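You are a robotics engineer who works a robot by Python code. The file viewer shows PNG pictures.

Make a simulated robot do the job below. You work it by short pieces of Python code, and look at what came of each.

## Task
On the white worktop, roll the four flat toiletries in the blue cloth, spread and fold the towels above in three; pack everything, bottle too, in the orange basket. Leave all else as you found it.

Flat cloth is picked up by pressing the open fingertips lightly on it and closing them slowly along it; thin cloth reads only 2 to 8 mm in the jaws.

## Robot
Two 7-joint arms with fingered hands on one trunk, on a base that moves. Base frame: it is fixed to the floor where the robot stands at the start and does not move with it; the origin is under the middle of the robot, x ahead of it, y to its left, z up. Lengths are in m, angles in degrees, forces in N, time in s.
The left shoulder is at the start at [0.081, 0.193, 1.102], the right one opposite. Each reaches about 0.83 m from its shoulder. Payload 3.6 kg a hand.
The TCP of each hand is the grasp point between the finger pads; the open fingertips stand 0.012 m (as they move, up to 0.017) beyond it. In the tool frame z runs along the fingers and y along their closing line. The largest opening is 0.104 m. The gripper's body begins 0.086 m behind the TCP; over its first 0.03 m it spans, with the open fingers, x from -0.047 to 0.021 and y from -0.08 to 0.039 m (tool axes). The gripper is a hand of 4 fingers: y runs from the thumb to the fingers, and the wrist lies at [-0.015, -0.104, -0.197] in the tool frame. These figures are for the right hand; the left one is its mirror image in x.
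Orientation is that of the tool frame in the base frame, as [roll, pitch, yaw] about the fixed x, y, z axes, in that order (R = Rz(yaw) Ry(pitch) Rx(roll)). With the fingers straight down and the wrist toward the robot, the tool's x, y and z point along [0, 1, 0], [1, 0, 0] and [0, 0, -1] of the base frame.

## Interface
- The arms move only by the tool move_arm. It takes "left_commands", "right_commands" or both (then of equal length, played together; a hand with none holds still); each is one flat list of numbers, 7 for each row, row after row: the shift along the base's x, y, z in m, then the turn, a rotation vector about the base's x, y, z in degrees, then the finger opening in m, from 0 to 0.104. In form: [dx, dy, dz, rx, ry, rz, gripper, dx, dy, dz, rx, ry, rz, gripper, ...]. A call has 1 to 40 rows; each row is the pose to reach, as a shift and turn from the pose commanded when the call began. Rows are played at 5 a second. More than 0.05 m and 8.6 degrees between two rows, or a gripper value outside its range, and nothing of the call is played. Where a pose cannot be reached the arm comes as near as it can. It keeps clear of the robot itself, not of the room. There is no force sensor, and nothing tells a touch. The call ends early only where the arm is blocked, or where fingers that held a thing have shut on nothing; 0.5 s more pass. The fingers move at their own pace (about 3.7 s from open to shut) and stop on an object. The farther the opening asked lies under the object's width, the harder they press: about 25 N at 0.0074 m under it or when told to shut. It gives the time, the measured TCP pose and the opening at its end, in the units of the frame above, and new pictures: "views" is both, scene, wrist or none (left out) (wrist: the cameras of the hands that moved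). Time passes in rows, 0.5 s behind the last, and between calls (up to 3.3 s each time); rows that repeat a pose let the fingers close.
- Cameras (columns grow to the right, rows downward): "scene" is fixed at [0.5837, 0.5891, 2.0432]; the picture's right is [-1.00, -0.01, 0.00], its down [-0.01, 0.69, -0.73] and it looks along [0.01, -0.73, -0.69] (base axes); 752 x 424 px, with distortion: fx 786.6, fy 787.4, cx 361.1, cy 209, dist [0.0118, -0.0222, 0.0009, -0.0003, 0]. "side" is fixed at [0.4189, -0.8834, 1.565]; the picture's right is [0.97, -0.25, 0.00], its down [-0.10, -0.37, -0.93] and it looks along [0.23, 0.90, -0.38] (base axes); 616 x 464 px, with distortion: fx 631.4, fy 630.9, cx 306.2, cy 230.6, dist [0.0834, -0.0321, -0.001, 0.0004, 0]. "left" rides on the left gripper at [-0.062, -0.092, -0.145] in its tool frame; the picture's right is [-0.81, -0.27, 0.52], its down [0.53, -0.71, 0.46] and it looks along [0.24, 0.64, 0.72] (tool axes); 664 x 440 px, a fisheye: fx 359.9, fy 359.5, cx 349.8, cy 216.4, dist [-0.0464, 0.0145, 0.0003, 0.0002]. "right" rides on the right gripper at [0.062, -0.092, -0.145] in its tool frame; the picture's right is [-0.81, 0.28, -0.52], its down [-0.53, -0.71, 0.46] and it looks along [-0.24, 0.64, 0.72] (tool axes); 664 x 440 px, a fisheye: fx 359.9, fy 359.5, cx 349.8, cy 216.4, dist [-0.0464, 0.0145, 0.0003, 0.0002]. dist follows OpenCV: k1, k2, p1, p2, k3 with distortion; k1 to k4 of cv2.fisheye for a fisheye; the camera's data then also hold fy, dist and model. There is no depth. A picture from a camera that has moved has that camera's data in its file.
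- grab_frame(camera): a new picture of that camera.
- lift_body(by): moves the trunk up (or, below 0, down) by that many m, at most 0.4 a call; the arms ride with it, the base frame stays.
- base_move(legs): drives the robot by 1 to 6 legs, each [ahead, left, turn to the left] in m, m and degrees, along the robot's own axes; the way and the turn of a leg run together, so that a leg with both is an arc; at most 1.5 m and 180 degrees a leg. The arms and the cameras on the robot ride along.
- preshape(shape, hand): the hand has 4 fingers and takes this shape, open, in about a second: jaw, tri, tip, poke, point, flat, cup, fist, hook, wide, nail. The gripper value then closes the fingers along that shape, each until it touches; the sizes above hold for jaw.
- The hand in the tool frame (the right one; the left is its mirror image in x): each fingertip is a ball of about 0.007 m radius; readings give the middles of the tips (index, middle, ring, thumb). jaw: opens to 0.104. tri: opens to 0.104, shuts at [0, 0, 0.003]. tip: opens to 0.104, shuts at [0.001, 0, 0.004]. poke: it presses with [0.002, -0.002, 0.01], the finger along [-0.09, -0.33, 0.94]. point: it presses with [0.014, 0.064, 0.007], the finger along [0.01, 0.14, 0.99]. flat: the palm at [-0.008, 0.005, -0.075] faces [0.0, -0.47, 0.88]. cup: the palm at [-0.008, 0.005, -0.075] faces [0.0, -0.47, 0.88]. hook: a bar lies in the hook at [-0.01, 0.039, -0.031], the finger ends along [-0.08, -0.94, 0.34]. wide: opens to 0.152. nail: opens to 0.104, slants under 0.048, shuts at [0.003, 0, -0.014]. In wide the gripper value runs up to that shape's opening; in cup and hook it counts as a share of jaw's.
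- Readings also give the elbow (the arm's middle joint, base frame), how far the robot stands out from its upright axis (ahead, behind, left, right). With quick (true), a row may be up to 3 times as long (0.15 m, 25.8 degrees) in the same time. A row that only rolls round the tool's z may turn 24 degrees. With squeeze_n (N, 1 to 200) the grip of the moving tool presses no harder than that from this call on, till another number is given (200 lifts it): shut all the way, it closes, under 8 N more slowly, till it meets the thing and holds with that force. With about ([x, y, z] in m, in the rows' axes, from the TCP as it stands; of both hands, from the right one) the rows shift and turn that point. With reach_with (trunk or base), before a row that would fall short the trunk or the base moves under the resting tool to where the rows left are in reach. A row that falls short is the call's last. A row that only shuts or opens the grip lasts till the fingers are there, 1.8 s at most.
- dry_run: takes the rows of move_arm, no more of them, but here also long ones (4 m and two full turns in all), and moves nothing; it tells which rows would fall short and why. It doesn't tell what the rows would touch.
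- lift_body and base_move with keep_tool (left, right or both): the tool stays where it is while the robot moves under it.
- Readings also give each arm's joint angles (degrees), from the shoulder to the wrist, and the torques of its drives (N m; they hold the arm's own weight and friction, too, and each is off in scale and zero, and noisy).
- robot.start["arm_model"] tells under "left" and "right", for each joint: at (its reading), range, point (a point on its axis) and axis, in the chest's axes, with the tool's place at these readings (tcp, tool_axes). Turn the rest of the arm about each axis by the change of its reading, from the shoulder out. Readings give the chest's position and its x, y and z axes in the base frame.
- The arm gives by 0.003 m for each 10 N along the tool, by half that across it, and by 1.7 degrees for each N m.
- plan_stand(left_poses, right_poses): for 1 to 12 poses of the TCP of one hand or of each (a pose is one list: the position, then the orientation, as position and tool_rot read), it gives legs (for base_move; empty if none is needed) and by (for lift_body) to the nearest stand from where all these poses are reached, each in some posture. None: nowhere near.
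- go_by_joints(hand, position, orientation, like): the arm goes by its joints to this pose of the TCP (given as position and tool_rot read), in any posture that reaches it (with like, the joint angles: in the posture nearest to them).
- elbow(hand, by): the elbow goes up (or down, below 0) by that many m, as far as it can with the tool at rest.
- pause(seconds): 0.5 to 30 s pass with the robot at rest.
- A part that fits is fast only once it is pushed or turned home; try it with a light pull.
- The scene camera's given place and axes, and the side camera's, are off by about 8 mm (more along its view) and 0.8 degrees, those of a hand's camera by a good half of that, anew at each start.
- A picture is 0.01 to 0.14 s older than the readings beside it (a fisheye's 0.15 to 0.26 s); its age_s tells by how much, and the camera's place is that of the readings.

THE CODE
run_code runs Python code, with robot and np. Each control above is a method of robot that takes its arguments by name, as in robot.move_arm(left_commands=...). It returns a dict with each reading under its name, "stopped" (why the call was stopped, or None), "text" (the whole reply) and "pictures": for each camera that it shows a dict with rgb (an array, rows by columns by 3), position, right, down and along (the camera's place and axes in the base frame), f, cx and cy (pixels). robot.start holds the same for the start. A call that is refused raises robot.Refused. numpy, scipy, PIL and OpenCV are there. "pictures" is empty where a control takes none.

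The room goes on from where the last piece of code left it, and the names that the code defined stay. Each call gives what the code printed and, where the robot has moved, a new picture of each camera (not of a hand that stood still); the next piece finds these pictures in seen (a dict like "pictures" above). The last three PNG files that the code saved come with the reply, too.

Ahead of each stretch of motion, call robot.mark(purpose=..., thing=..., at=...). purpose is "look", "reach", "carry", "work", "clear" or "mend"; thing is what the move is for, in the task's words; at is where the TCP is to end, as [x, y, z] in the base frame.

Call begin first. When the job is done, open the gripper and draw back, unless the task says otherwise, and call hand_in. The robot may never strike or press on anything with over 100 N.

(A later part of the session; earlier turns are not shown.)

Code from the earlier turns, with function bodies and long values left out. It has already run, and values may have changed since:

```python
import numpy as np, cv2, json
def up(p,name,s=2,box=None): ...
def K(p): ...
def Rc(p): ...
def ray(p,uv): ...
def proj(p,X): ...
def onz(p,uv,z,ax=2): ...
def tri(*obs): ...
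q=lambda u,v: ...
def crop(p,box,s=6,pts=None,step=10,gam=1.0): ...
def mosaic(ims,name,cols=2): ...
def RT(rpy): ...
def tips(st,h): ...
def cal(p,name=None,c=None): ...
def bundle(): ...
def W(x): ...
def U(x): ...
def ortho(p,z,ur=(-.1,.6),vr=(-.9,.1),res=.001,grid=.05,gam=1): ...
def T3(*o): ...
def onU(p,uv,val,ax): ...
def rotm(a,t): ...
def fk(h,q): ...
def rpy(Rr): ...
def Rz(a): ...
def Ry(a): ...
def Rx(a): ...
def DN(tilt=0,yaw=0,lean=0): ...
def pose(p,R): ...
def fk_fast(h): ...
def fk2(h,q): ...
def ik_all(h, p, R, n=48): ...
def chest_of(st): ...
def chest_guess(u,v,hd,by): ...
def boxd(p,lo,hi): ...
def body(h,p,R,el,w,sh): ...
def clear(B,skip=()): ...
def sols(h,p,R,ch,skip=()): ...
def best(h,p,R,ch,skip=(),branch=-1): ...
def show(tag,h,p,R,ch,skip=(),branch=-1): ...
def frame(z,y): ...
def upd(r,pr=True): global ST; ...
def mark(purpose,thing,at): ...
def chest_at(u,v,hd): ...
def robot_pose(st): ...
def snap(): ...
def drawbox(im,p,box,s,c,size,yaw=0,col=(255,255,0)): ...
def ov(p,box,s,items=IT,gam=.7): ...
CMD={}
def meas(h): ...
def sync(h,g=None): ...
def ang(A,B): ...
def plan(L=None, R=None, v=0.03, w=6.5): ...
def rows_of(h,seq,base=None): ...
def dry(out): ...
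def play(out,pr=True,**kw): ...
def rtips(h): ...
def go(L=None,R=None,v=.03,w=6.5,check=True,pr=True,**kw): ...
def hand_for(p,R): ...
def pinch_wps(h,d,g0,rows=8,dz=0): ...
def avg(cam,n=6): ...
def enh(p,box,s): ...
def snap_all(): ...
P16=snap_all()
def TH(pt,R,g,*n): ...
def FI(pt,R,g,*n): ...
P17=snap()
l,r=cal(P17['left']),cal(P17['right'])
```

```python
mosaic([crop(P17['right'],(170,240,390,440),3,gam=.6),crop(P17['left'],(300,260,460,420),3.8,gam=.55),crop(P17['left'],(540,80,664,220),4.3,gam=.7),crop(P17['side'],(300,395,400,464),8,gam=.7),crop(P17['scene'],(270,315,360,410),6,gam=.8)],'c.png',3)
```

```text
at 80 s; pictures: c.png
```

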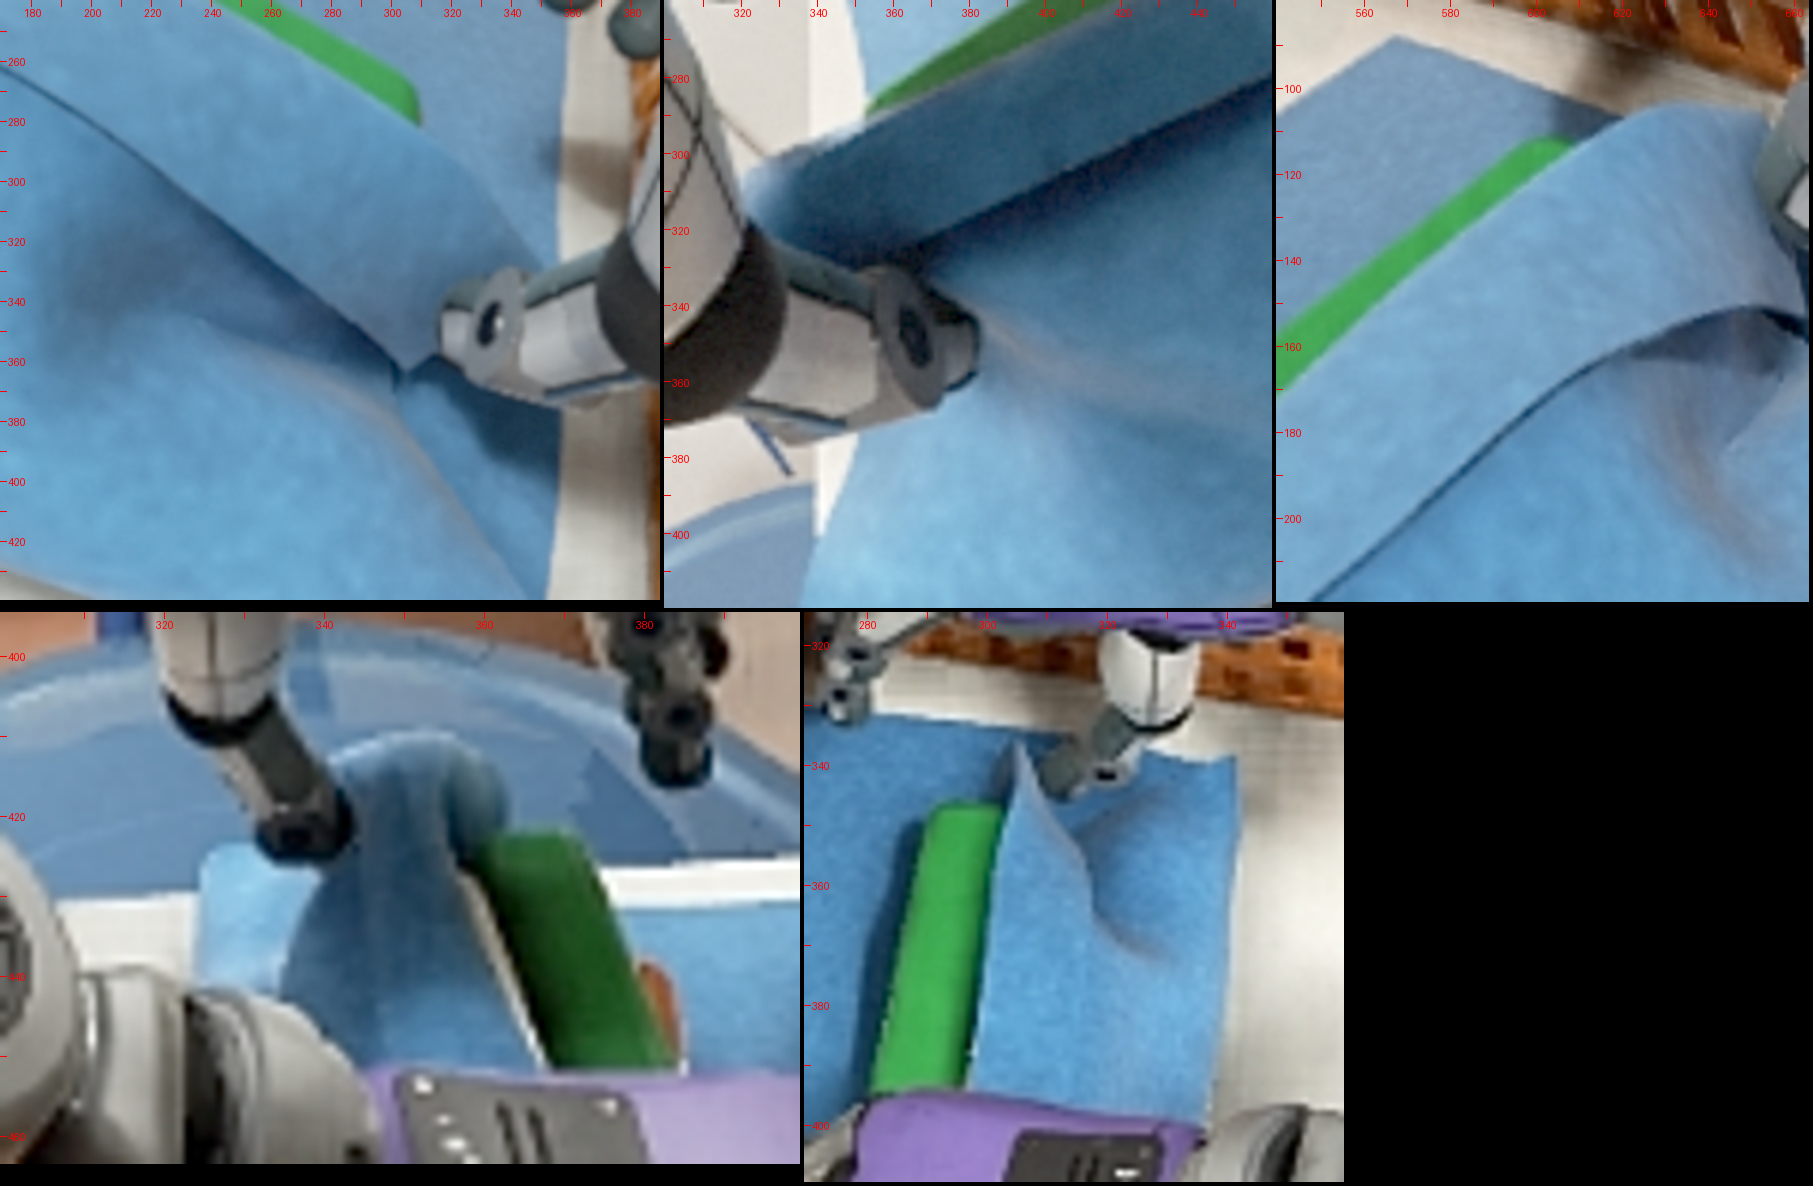

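```python
mark('mend','blue cloth: right thumb under the hem',[.225,-.2,.895])
go([TH([.190,-.044,.879],DN(29,-3),.05,3),TH([.191,-.044,.879],DN(35,-8),.046,2),TH([.193,-.044,.880],DN(41,-11),.042,3),TH([.194,-.044,.882],DN(45,-12),.04,2)],
   [TH([.188,-.232,.873],DN(28,3),.05),TH([.182,-.204,.871],DN(33,8),.046),TH([.206,-.201,.871],DN(40,10),.042),TH([.208,-.201,.877],DN(45,10),.04)],v=.012,w=4)
for h in ('left','right'): print(rtips(h))
```

```text
left joints allow a turn about the tool's z of : [300.0, -190.0]
right joints allow a turn about the tool's z of : [140.0, -120.0]
left [ 0.2117 -0.048   0.9036] z [ 0.69 -0.15 -0.71] y [ 0.69 -0.15  0.71] open 0.04 q [52, 51, -82, 112, -50, -54, 107] el [-0.12  0.25  1.08]
right [ 0.2258 -0.1982  0.8992] z [ 0.69  0.13 -0.71] y [0.7  0.12 0.71] open 0.0409 q [47, 33, -74, 105, -48, -57, 93] el [-0.11 -0.51  1.02]
[[ 0.2315 -0.0581  0.9202]
 [ 0.236  -0.0416  0.9199]
 [ 0.237  -0.0246  0.9234]
 [ 0.1943 -0.0444  0.882 ]]
[[ 0.2468 -0.1887  0.9149]
 [ 0.2498 -0.205   0.916 ]
 [ 0.2492 -0.222   0.918 ]
 [ 0.2083 -0.2017  0.8769]]
at 82 s; pictures: scene, right, left, side
```

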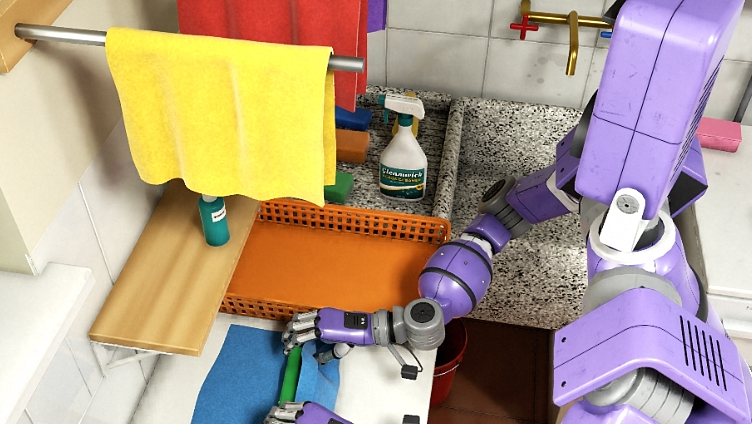

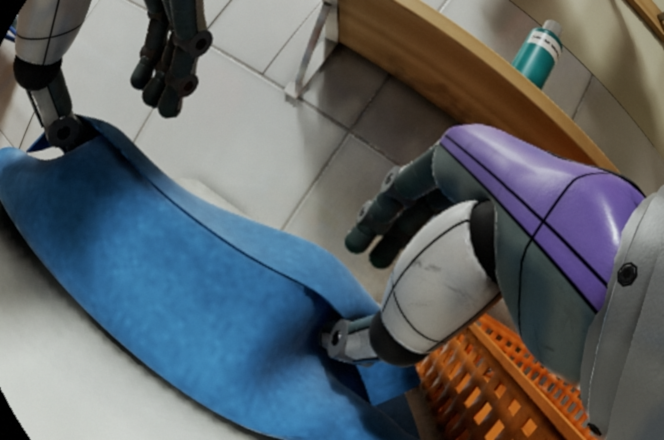

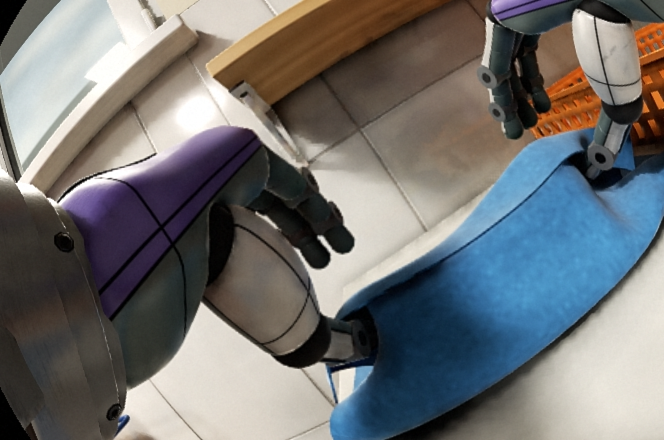

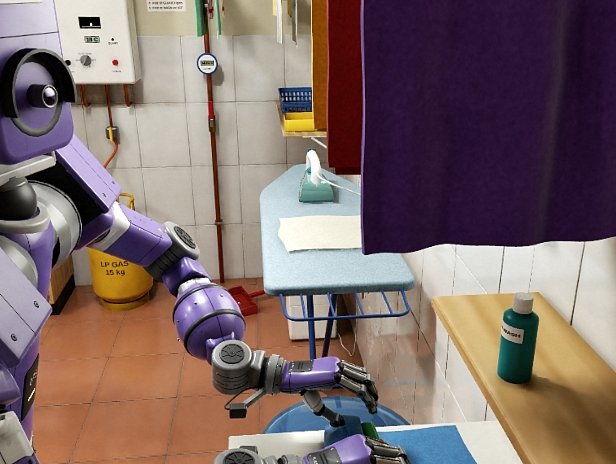

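```python
P18=snap()
mark('mend','blue cloth: pinch the hem',[.2,-.045,.893])
RL,RR=CMD['left'][1],CMD['right'][1]
go([TH([.195,-.044,.888],RL,.014,5),TH([.195,-.044,.889],RL,.004,1)[:2]+(0,1),(None,None,0,2)],[TH([.208,-.201,.884],RR,.014),TH([.208,-.201,.886],RR,.004)[:2]+(0,),(None,None,0)],squeeze_n=15)
for h in ('left','right'): print(rtips(h))
mosaic([crop(P18['right'],(0,70,200,230),4,gam=.6),crop(P18['left'],(510,90,664,240),4,gam=.6)],'d.png')
```

```text
left joints allow a turn about the tool's z of : [300.0, -190.0]
right joints allow a turn about the tool's z of : [150.0, -120.0]
left [ 0.2004 -0.0456  0.898 ] z [ 0.69 -0.15 -0.71] y [ 0.69 -0.15  0.71] open 0.0 q [51, 52, -82, 113, -52, -55, 108] el [-0.12  0.25  1.08]
right [ 0.2131 -0.2008  0.8947] z [ 0.69  0.12 -0.71] y [0.7  0.12 0.7 ] open 0.0 q [45, 34, -74, 106, -49, -58, 93] el [-0.12 -0.51  1.02]
[[ 0.2059 -0.0535  0.8981]
 [ 0.2098 -0.0362  0.8983]
 [ 0.2071 -0.0185  0.8969]
 [ 0.1967 -0.0448  0.8882]]
[[ 0.22   -0.1929  0.8951]
 [ 0.2225 -0.21    0.8948]
 [ 0.2183 -0.2285  0.8947]
 [ 0.2099 -0.2011  0.885 ]]
at 85 s; pictures: scene, right, left, side, d.png
```

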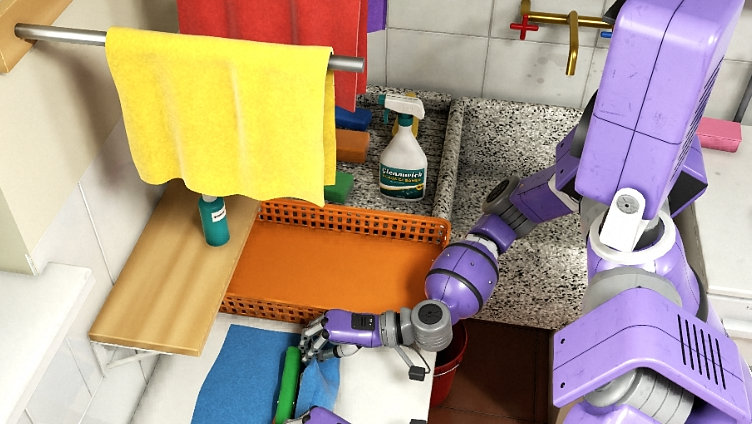

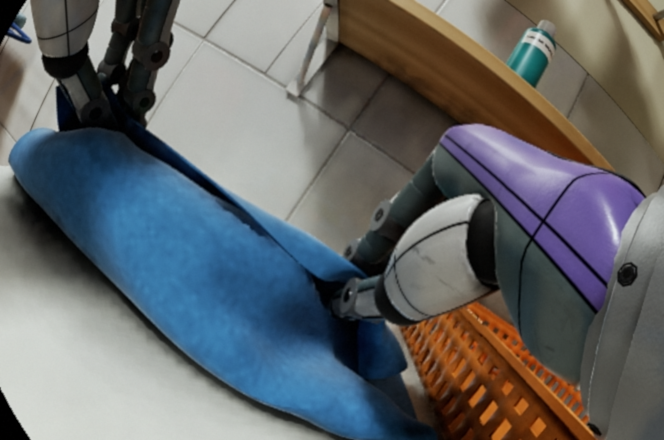

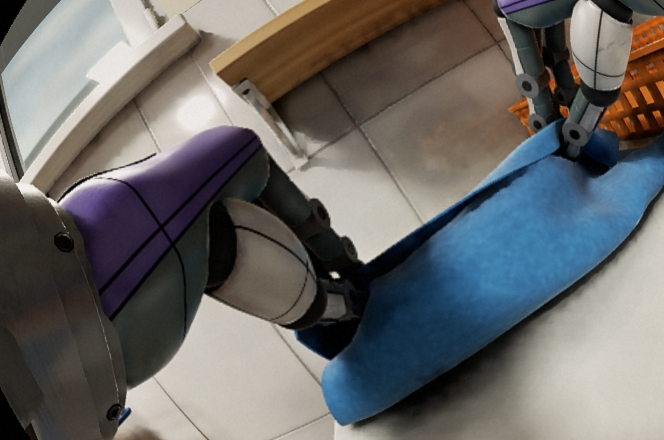

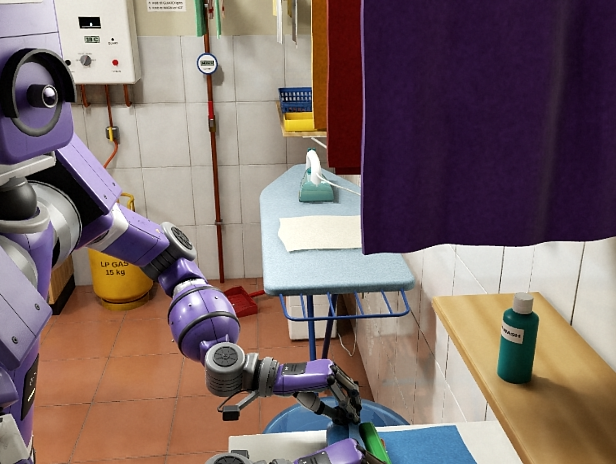

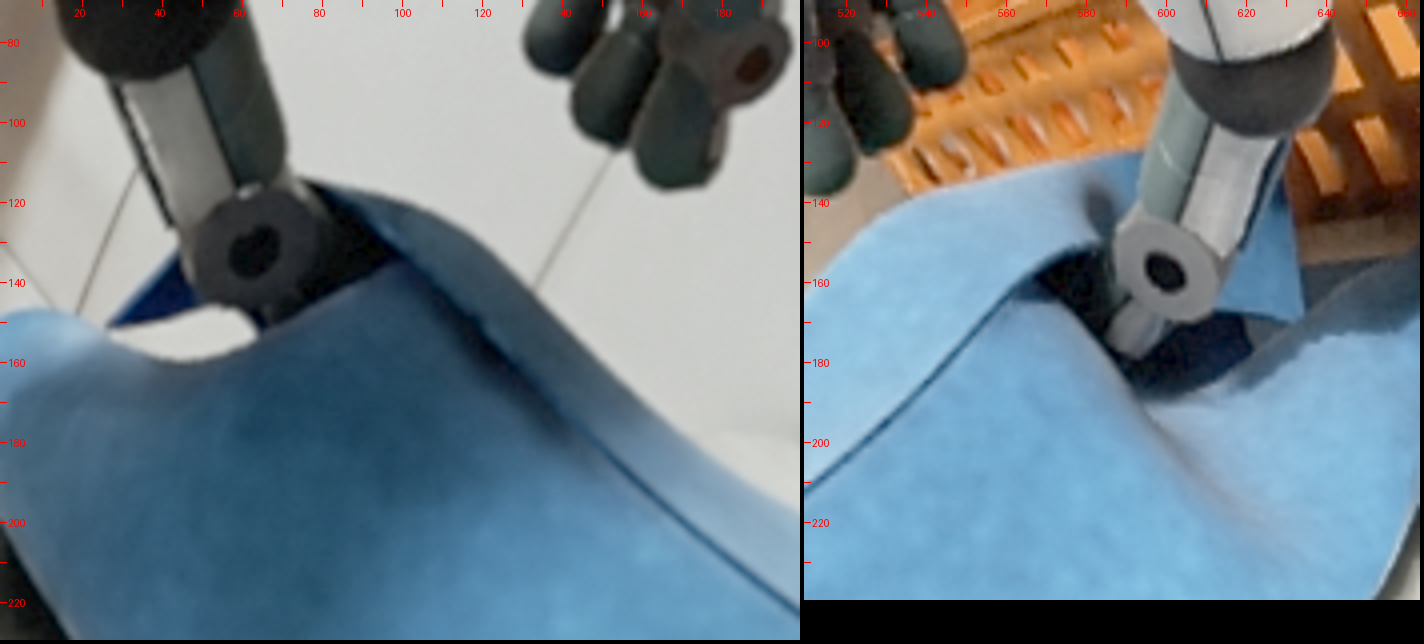

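```python
RL,RR=CMD['left'][1],CMD['right'][1]
mark('work','blue cloth: draw the near end taut over the toiletries',[.252,-.0456,.9])
seq=[(.208,.915,16),(.229,.919,42),(.245,.908,64),(.25,.90,72)]
go([([u,-.0456,z],Ry(a)@RL,None,2) for u,z,a in seq],[([u+.012,-.2008,z-.002],Ry(a)@RR,None) for u,z,a in seq],v=.015,w=6)
for h in ('left','right'): print(rtips(h))
```

```text
left joints allow a turn about the tool's z of : [60.0, -80.0]
right joints allow a turn about the tool's z of : [60.0, -60.0]
left [ 0.251  -0.0461  0.9005] z [-0.46 -0.15 -0.88] y [ 0.89 -0.15 -0.44] open 0.0 q [90, 34, -86, 74, 80, -64, 37] el [0.02 0.18 1.17]
right [ 0.2628 -0.2014  0.8983] z [-0.46  0.12 -0.88] y [ 0.89  0.12 -0.44] open 0.0 q [79, 16, -64, 64, 59, -78, 38] el [ 0.03 -0.42  1.12]
[[ 0.2546 -0.0538  0.8946]
 [ 0.2532 -0.0377  0.892 ]
 [ 0.252  -0.019   0.8938]
 [ 0.2424 -0.0464  0.8999]]
[[ 0.2656 -0.1981  0.8932]
 [ 0.2644 -0.212   0.8904]
 [ 0.2636 -0.2288  0.8927]
 [ 0.2536 -0.2054  0.8979]]
at 89 s; pictures: scene, right, left, side
```

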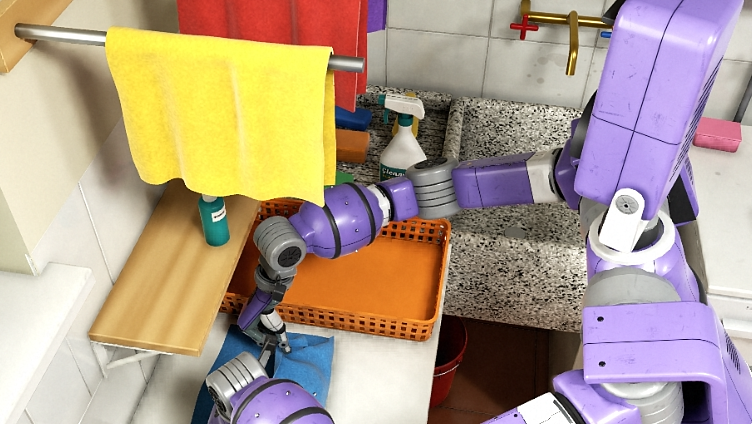

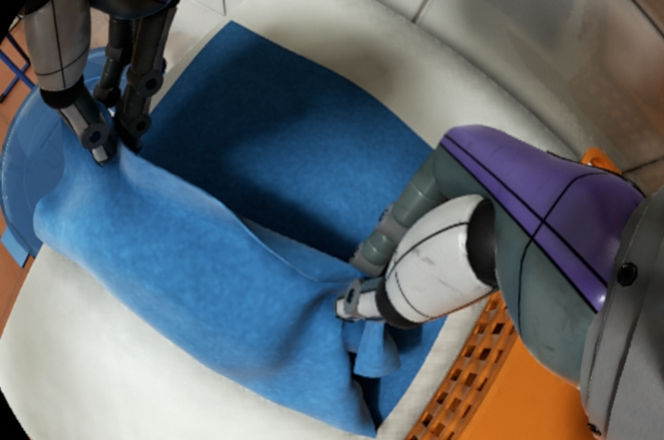

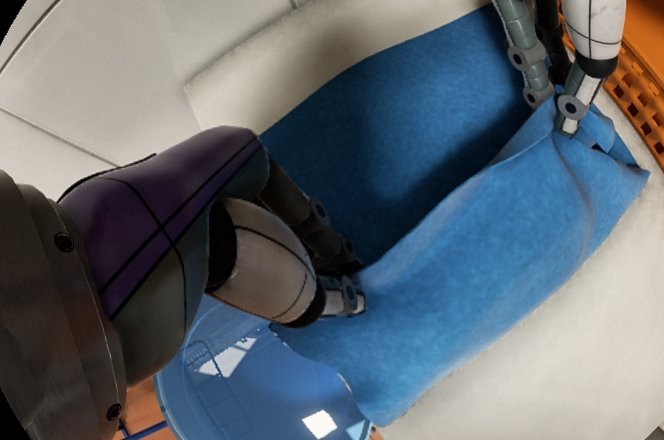

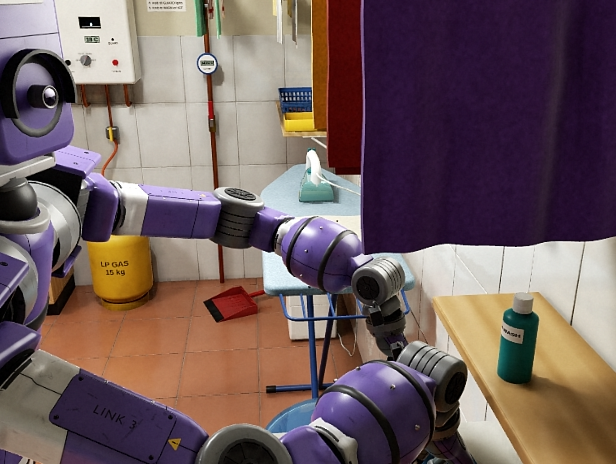

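```python
P19=snap(); l,r=cal(P19['left']),cal(P19['right'])
mosaic([crop(P19['right'],(30,90,440,440),2.3,gam=.65),crop(P19['left'],(440,60,664,280),3.6,gam=.65)],'a1.png')
mosaic([ortho(c,z,ur=(.14,.30),vr=(-.3,.02),res=.0005,grid=.02,gam=.6) for z in (.90,.885,.86) for c in (l,r)],'b1.png',2)
```

```text
at 89 s; pictures: a1.png, b1.png
```

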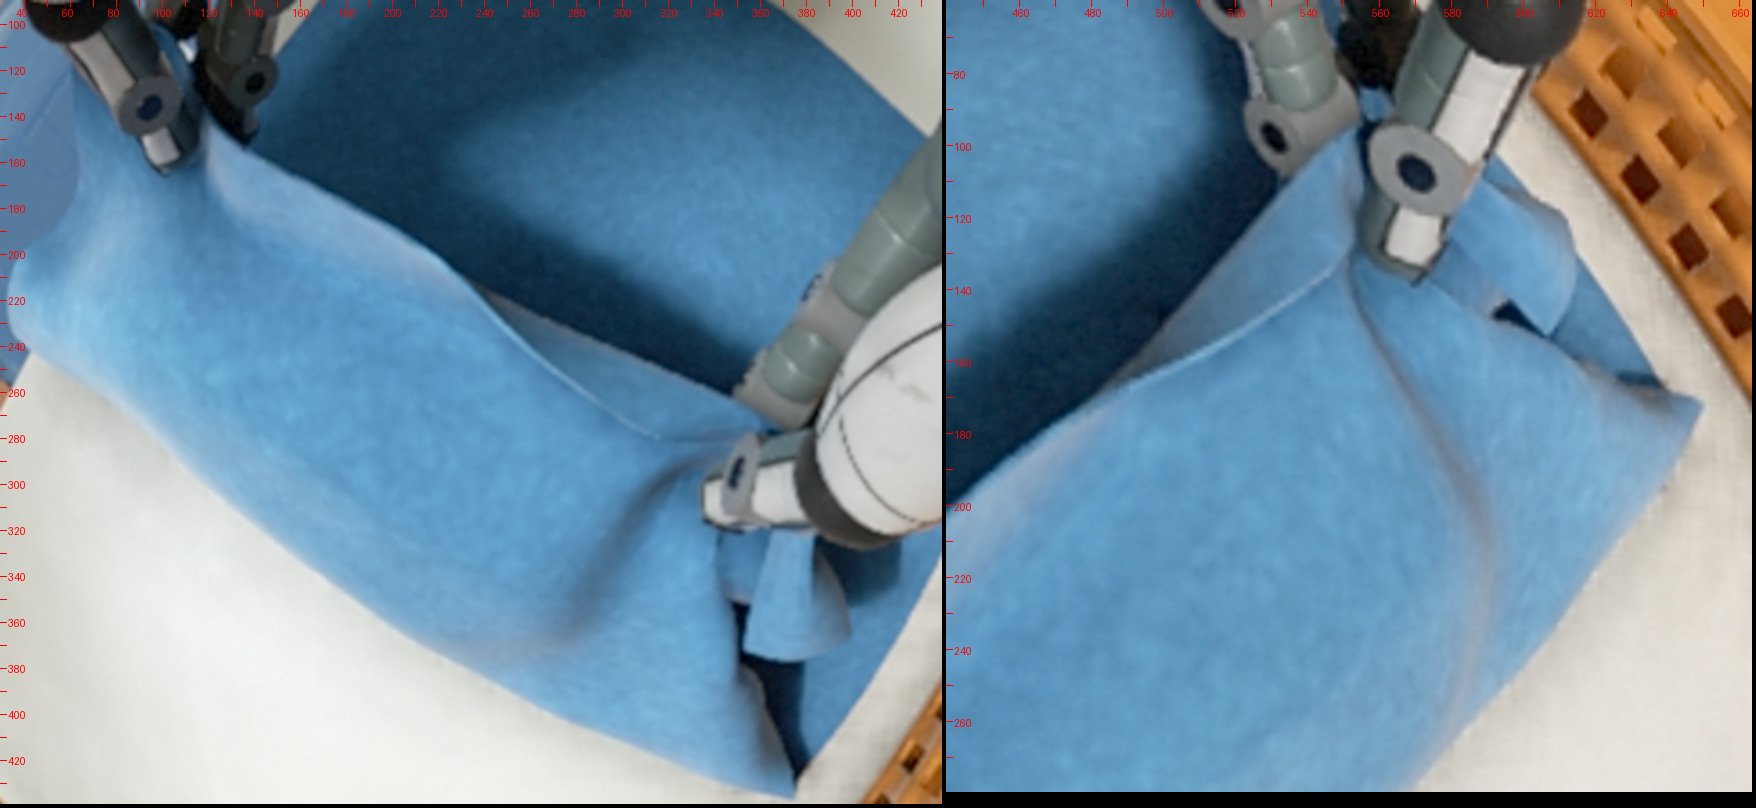

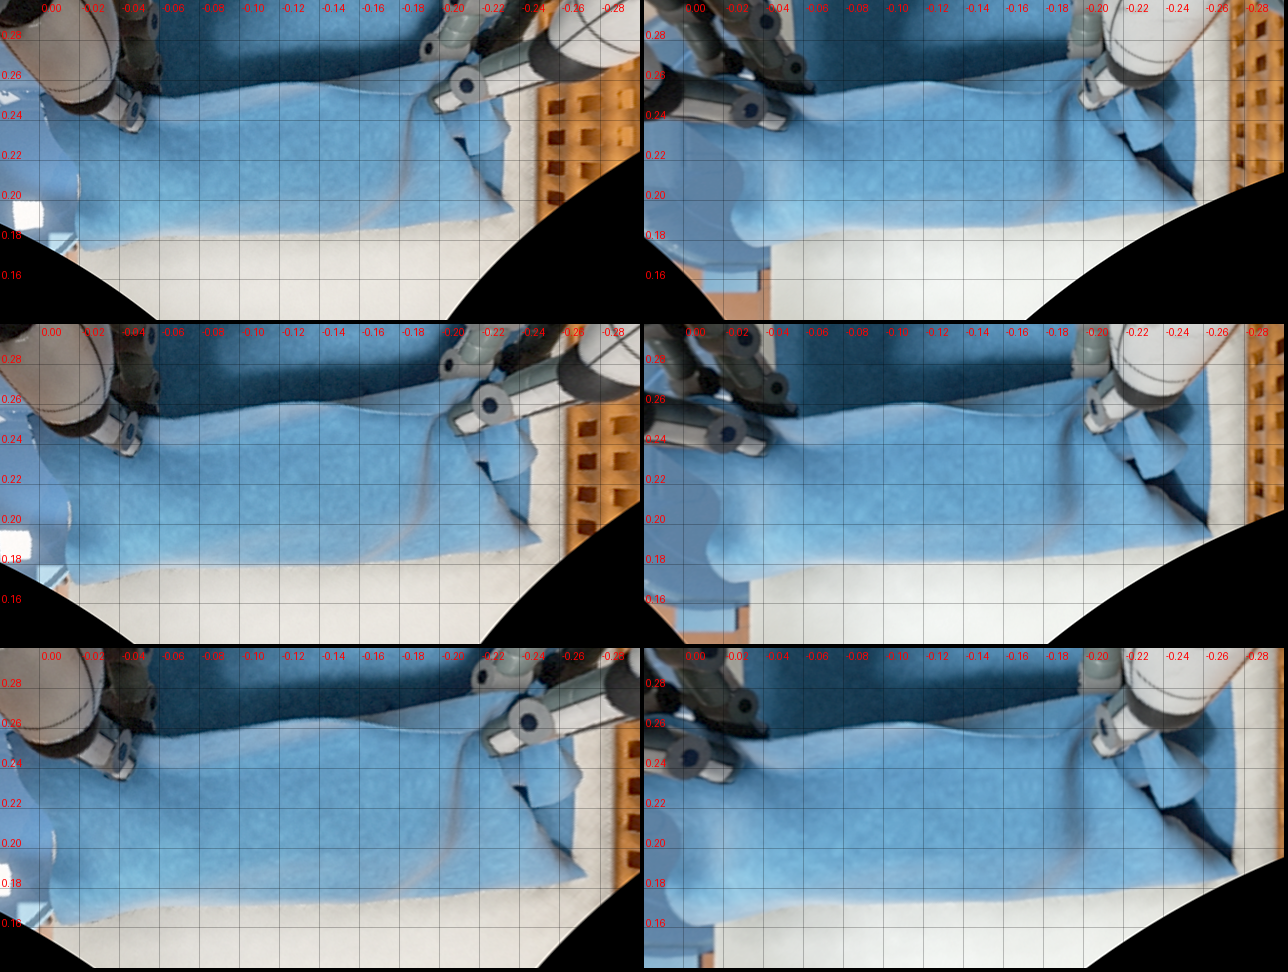

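```python
RL,RR=CMD['left'][1],CMD['right'][1]
mark('work','blue cloth: smooth the near end down, go to the far edge',[.351,-.043,.866])
go([TH([.246,-.046,.900],Ry(-4)@RL,.014,2),TH([.252,-.047,.898],Ry(-12)@RL,.026,2),TH([.259,-.05,.889],Ry(-19)@RL,.034,2),TH([.264,-.05,.877],Ry(-24)@RL,.04,2),TH([.285,-.047,.872],DN(0,0,-5),.045,2),([.351,-.043,.866],DN(1.5),.045,3)],
   [TH([.257,-.205,.898],Ry(-4)@RR,.014),TH([.265,-.205,.896],Ry(-12)@RR,.026),TH([.272,-.206,.887],Ry(-19)@RR,.034),TH([.277,-.21,.876],Ry(-24)@RR,.04),TH([.295,-.23,.872],DN(0,0,3),.045),([.351,-.245,.866],DN(1.5),.045)],v=.018,w=5)
```

```text
left joints allow a turn about the tool's z of : [30.0, -70.0]
right joints allow a turn about the tool's z of : [60.0, -60.0]
left [ 0.3522 -0.0437  0.866 ] z [ 0.03  0.   -1.  ] y [1.   0.   0.03] open 0.0461 q [85, 27, -89, 68, 40, -50, 61] el [0.02 0.14 1.15]
right [ 0.3517 -0.2457  0.8663] z [ 0.02 -0.   -1.  ] y [ 1.   -0.    0.02] open 0.0449 q [75, 18, -69, 65, 29, -58, 52] el [ 0.01 -0.43  1.1 ]
at 92 s; pictures: scene, right, left, side
```

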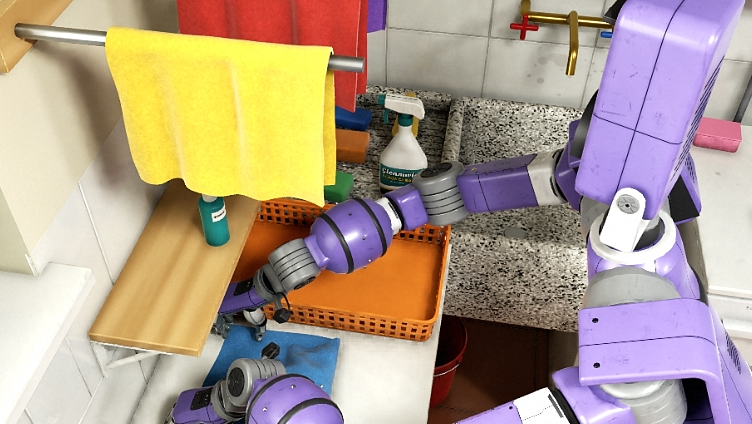

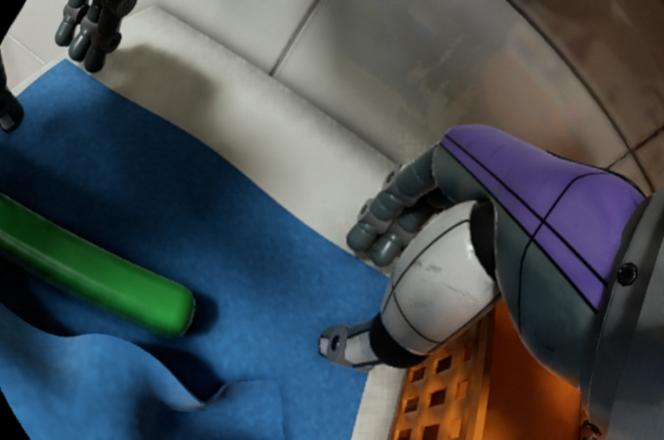

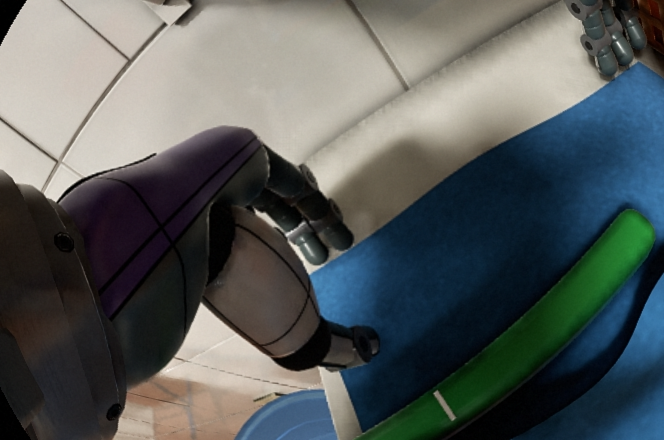

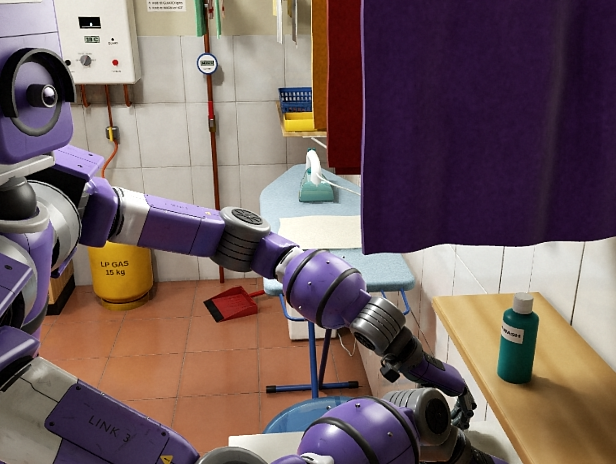

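```python
P20=snap(); l,r=cal(P20['left']),cal(P20['right'])
mosaic([ortho(c,z,ur=(.14,.42),vr=(-.32,.02),res=.00055,grid=.02,gam=.6) for z in (.875,.855) for c in (l,r,cal(P20['scene']))],'b2.png',3)
mosaic([crop(P20['scene'],(240,315,370,410),7),crop(P20['right'],(0,170,380,440),2.4,gam=.6)],'a2.png')
```

```text
at 92 s; pictures: b2.png, a2.png
```

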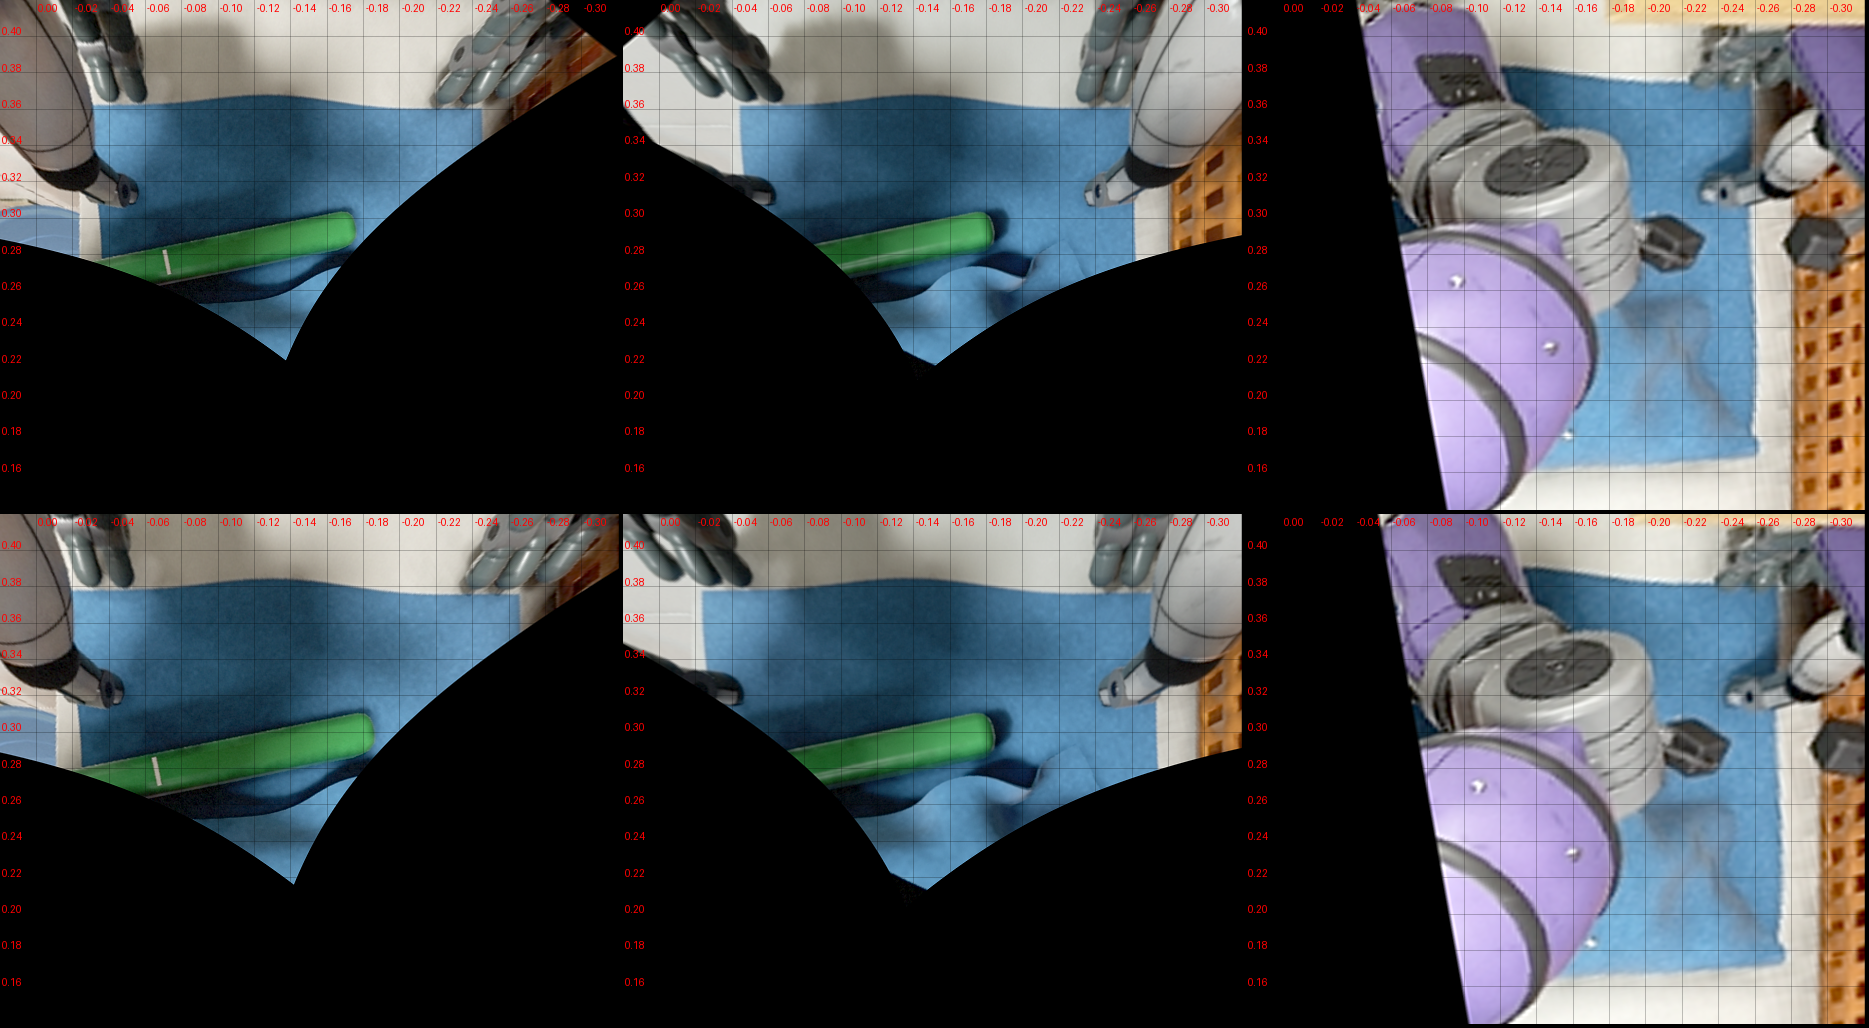

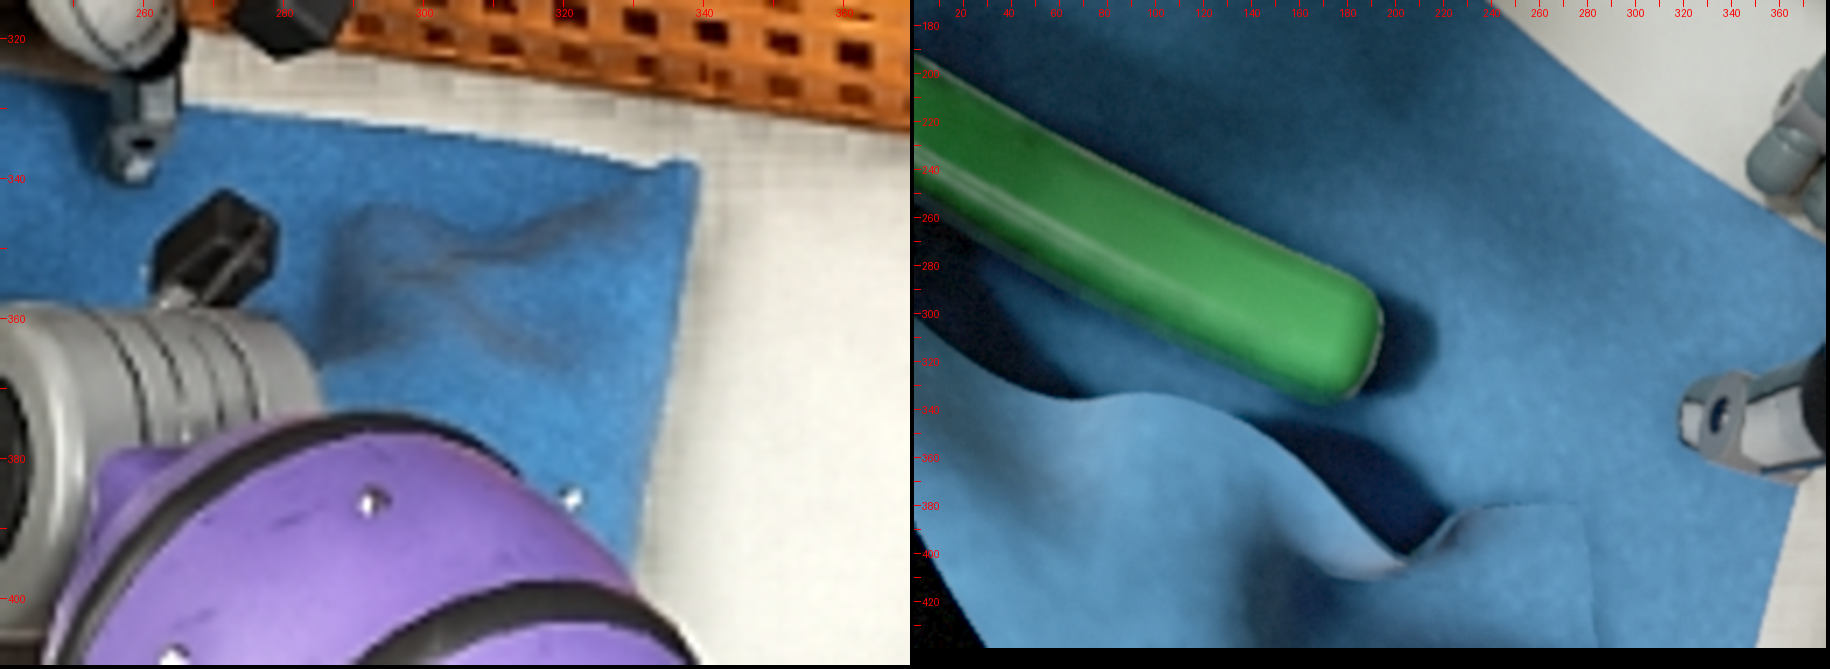

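```python
mark('mend','toothbrush case: set it square on the cloth',[.335,-.184,.857])
go([([.335,.0,.895],DN(2),.04),([.285,.045,.915],DN(-5),.04),None,None,None],
   [([.335,-.225,.89],DN(2,3),.04,3),([.291,-.137,.885],DN(2,10),.036),([.291,-.135,.857],DN(2,10),.036,3),(None,None,0,1),(None,None,0,1)],v=.025,squeeze_n=10)
print(rtips('right'))
```

```text
left joints allow a turn about the tool's z of : [90.0, -110.0]
right joints allow a turn about the tool's z of : [60.0, -80.0]
left [0.2855 0.0444 0.9148] z [-0.09 -0.   -1.  ] y [ 1.   -0.01 -0.09] open 0.0409 q [90, 47, -88, 90, 52, -57, 54] el [-0.02  0.23  1.19]
right [ 0.2917 -0.1355  0.857 ] z [ 0.04  0.01 -1.  ] y [0.98 0.17 0.04] open 0.0133 q [72, 12, -73, 73, 22, -62, 56] el [ 0.01 -0.4   1.08]
[[ 0.3041 -0.1289  0.8538]
 [ 0.3052 -0.1441  0.8535]
 [ 0.3076 -0.1609  0.8572]
 [ 0.2716 -0.1379  0.8531]]
at 96 s; pictures: scene, right, left, side
```

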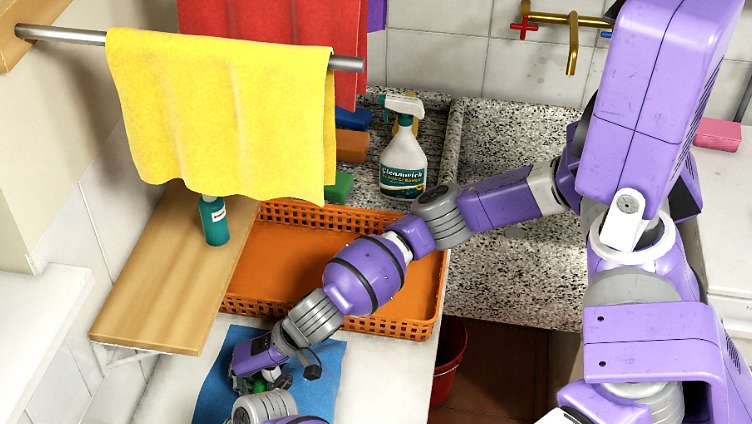

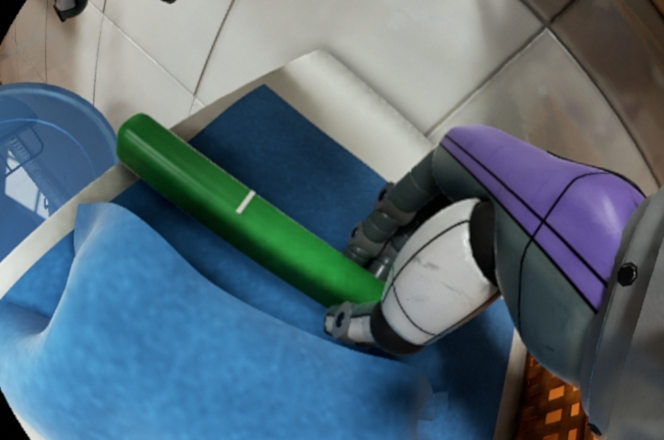

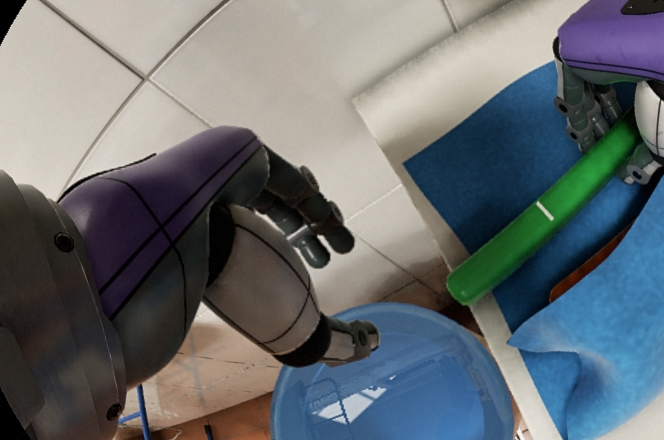

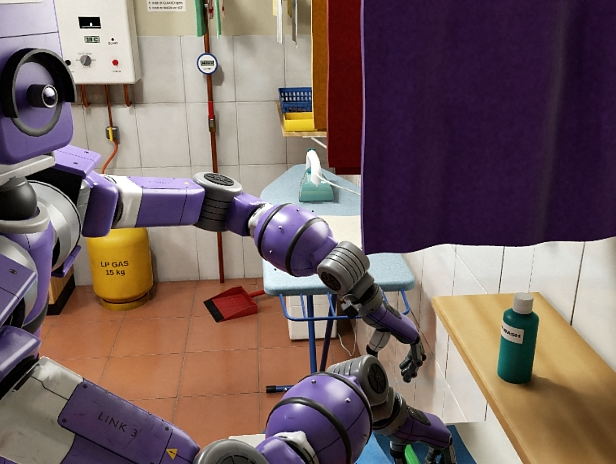

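```python
P21=snap(); l,r=cal(P21['left']),cal(P21['right'])
mosaic([ortho(c,z,ur=(.16,.34),vr=(-.24,.04),res=.0005,grid=.02,gam=.6) for z in (.885,.865,.85) for c in (l,r)],'b3.png',2)
print('left corner',T3((l,(507,342)),(r,(78,204))),'mark',T3((l,(545,211)),(r,(245,202))))
```

```text
left corner (array([ 0.2288, -0.0101,  0.8484]), array([0.0002, 0.0002])) mark (array([ 0.2801, -0.0687,  0.8667]), array([0.0003, 0.0003]))
at 96 s; pictures: b3.png
```

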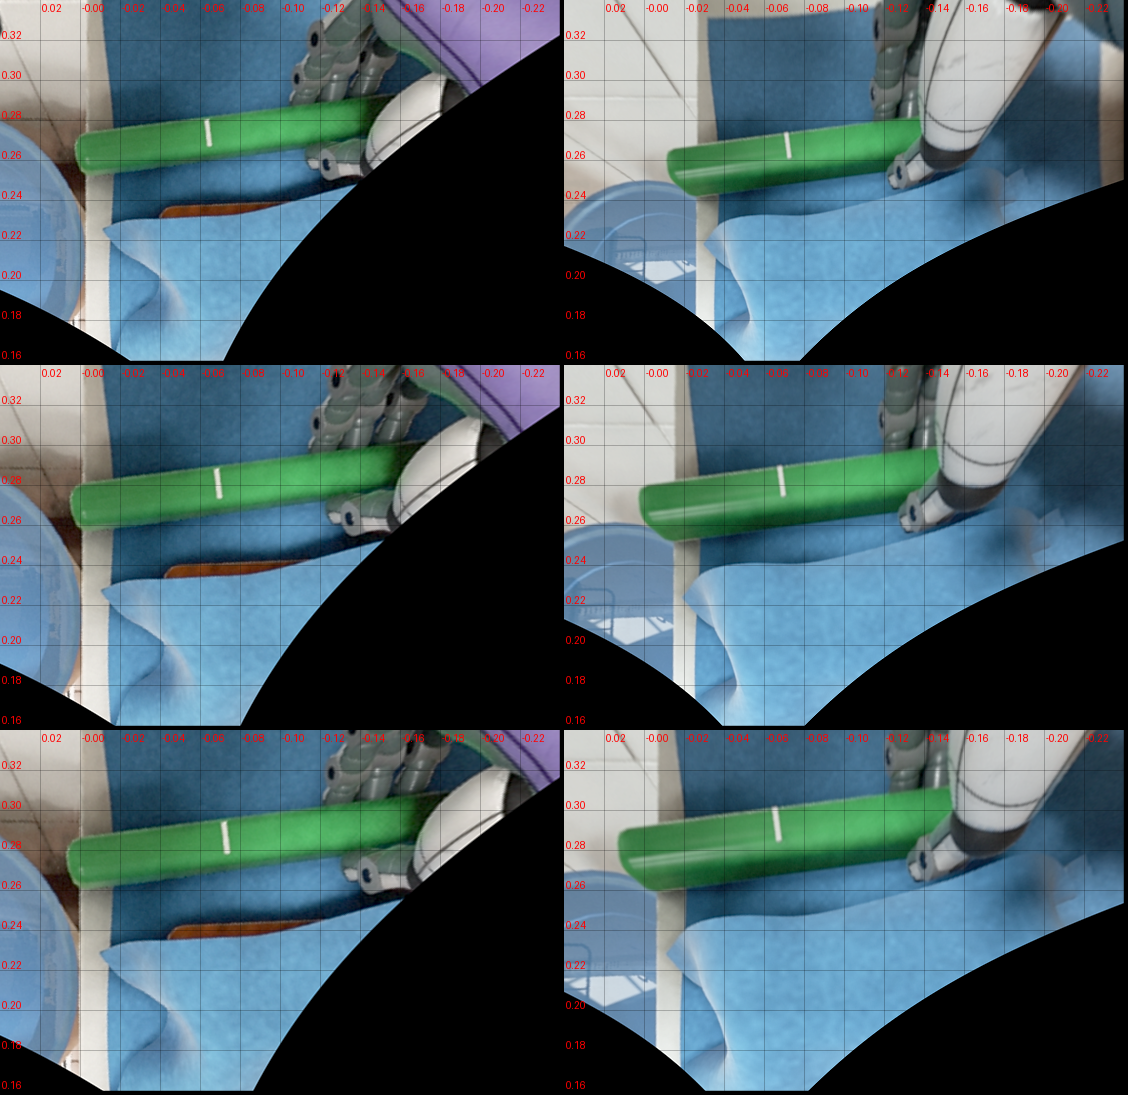

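```python
go(None,[([.296,-.14,.865],DN(2,9),None,2),([.333,-.183,.865],DN(2,2),None),([.335,-.185,.857],DN(2,2),None,2),(None,None,.034,1),([.334,-.188,.885],DN(1,2),.036,2)],v=.02,pr=False)
mark('mend','blue cloth: near end, to open it for restacking',[.225,-.05,.925])
go([([.27,.0,.925],DN(-12,0,-4),.04),([.24,-.045,.928],DN(-20,0,-7),.04)],[([.30,-.205,.91],DN(-8,0,4),.04),([.255,-.215,.915],DN(-20,0,7),.04)],v=.02)
```

```text
right joints allow a turn about the tool's z of : [60.0, -70.0]
left joints allow a turn about the tool's z of : [90.0, -100.0]
right joints allow a turn about the tool's z of : [70.0, -80.0]
left [ 0.241  -0.0455  0.9275] z [-0.34 -0.12 -0.93] y [ 0.94 -0.   -0.34] open 0.0409 q [92, 39, -87, 89, 67, -68, 57] el [0.01 0.2  1.19]
right [ 0.2554 -0.2152  0.915 ] z [-0.34  0.12 -0.93] y [ 0.94  0.   -0.35] open 0.0368 q [76, 22, -63, 79, 50, -81, 52] el [ 0.01 -0.45  1.11]
at 101 s; pictures: scene, right, left, side
```

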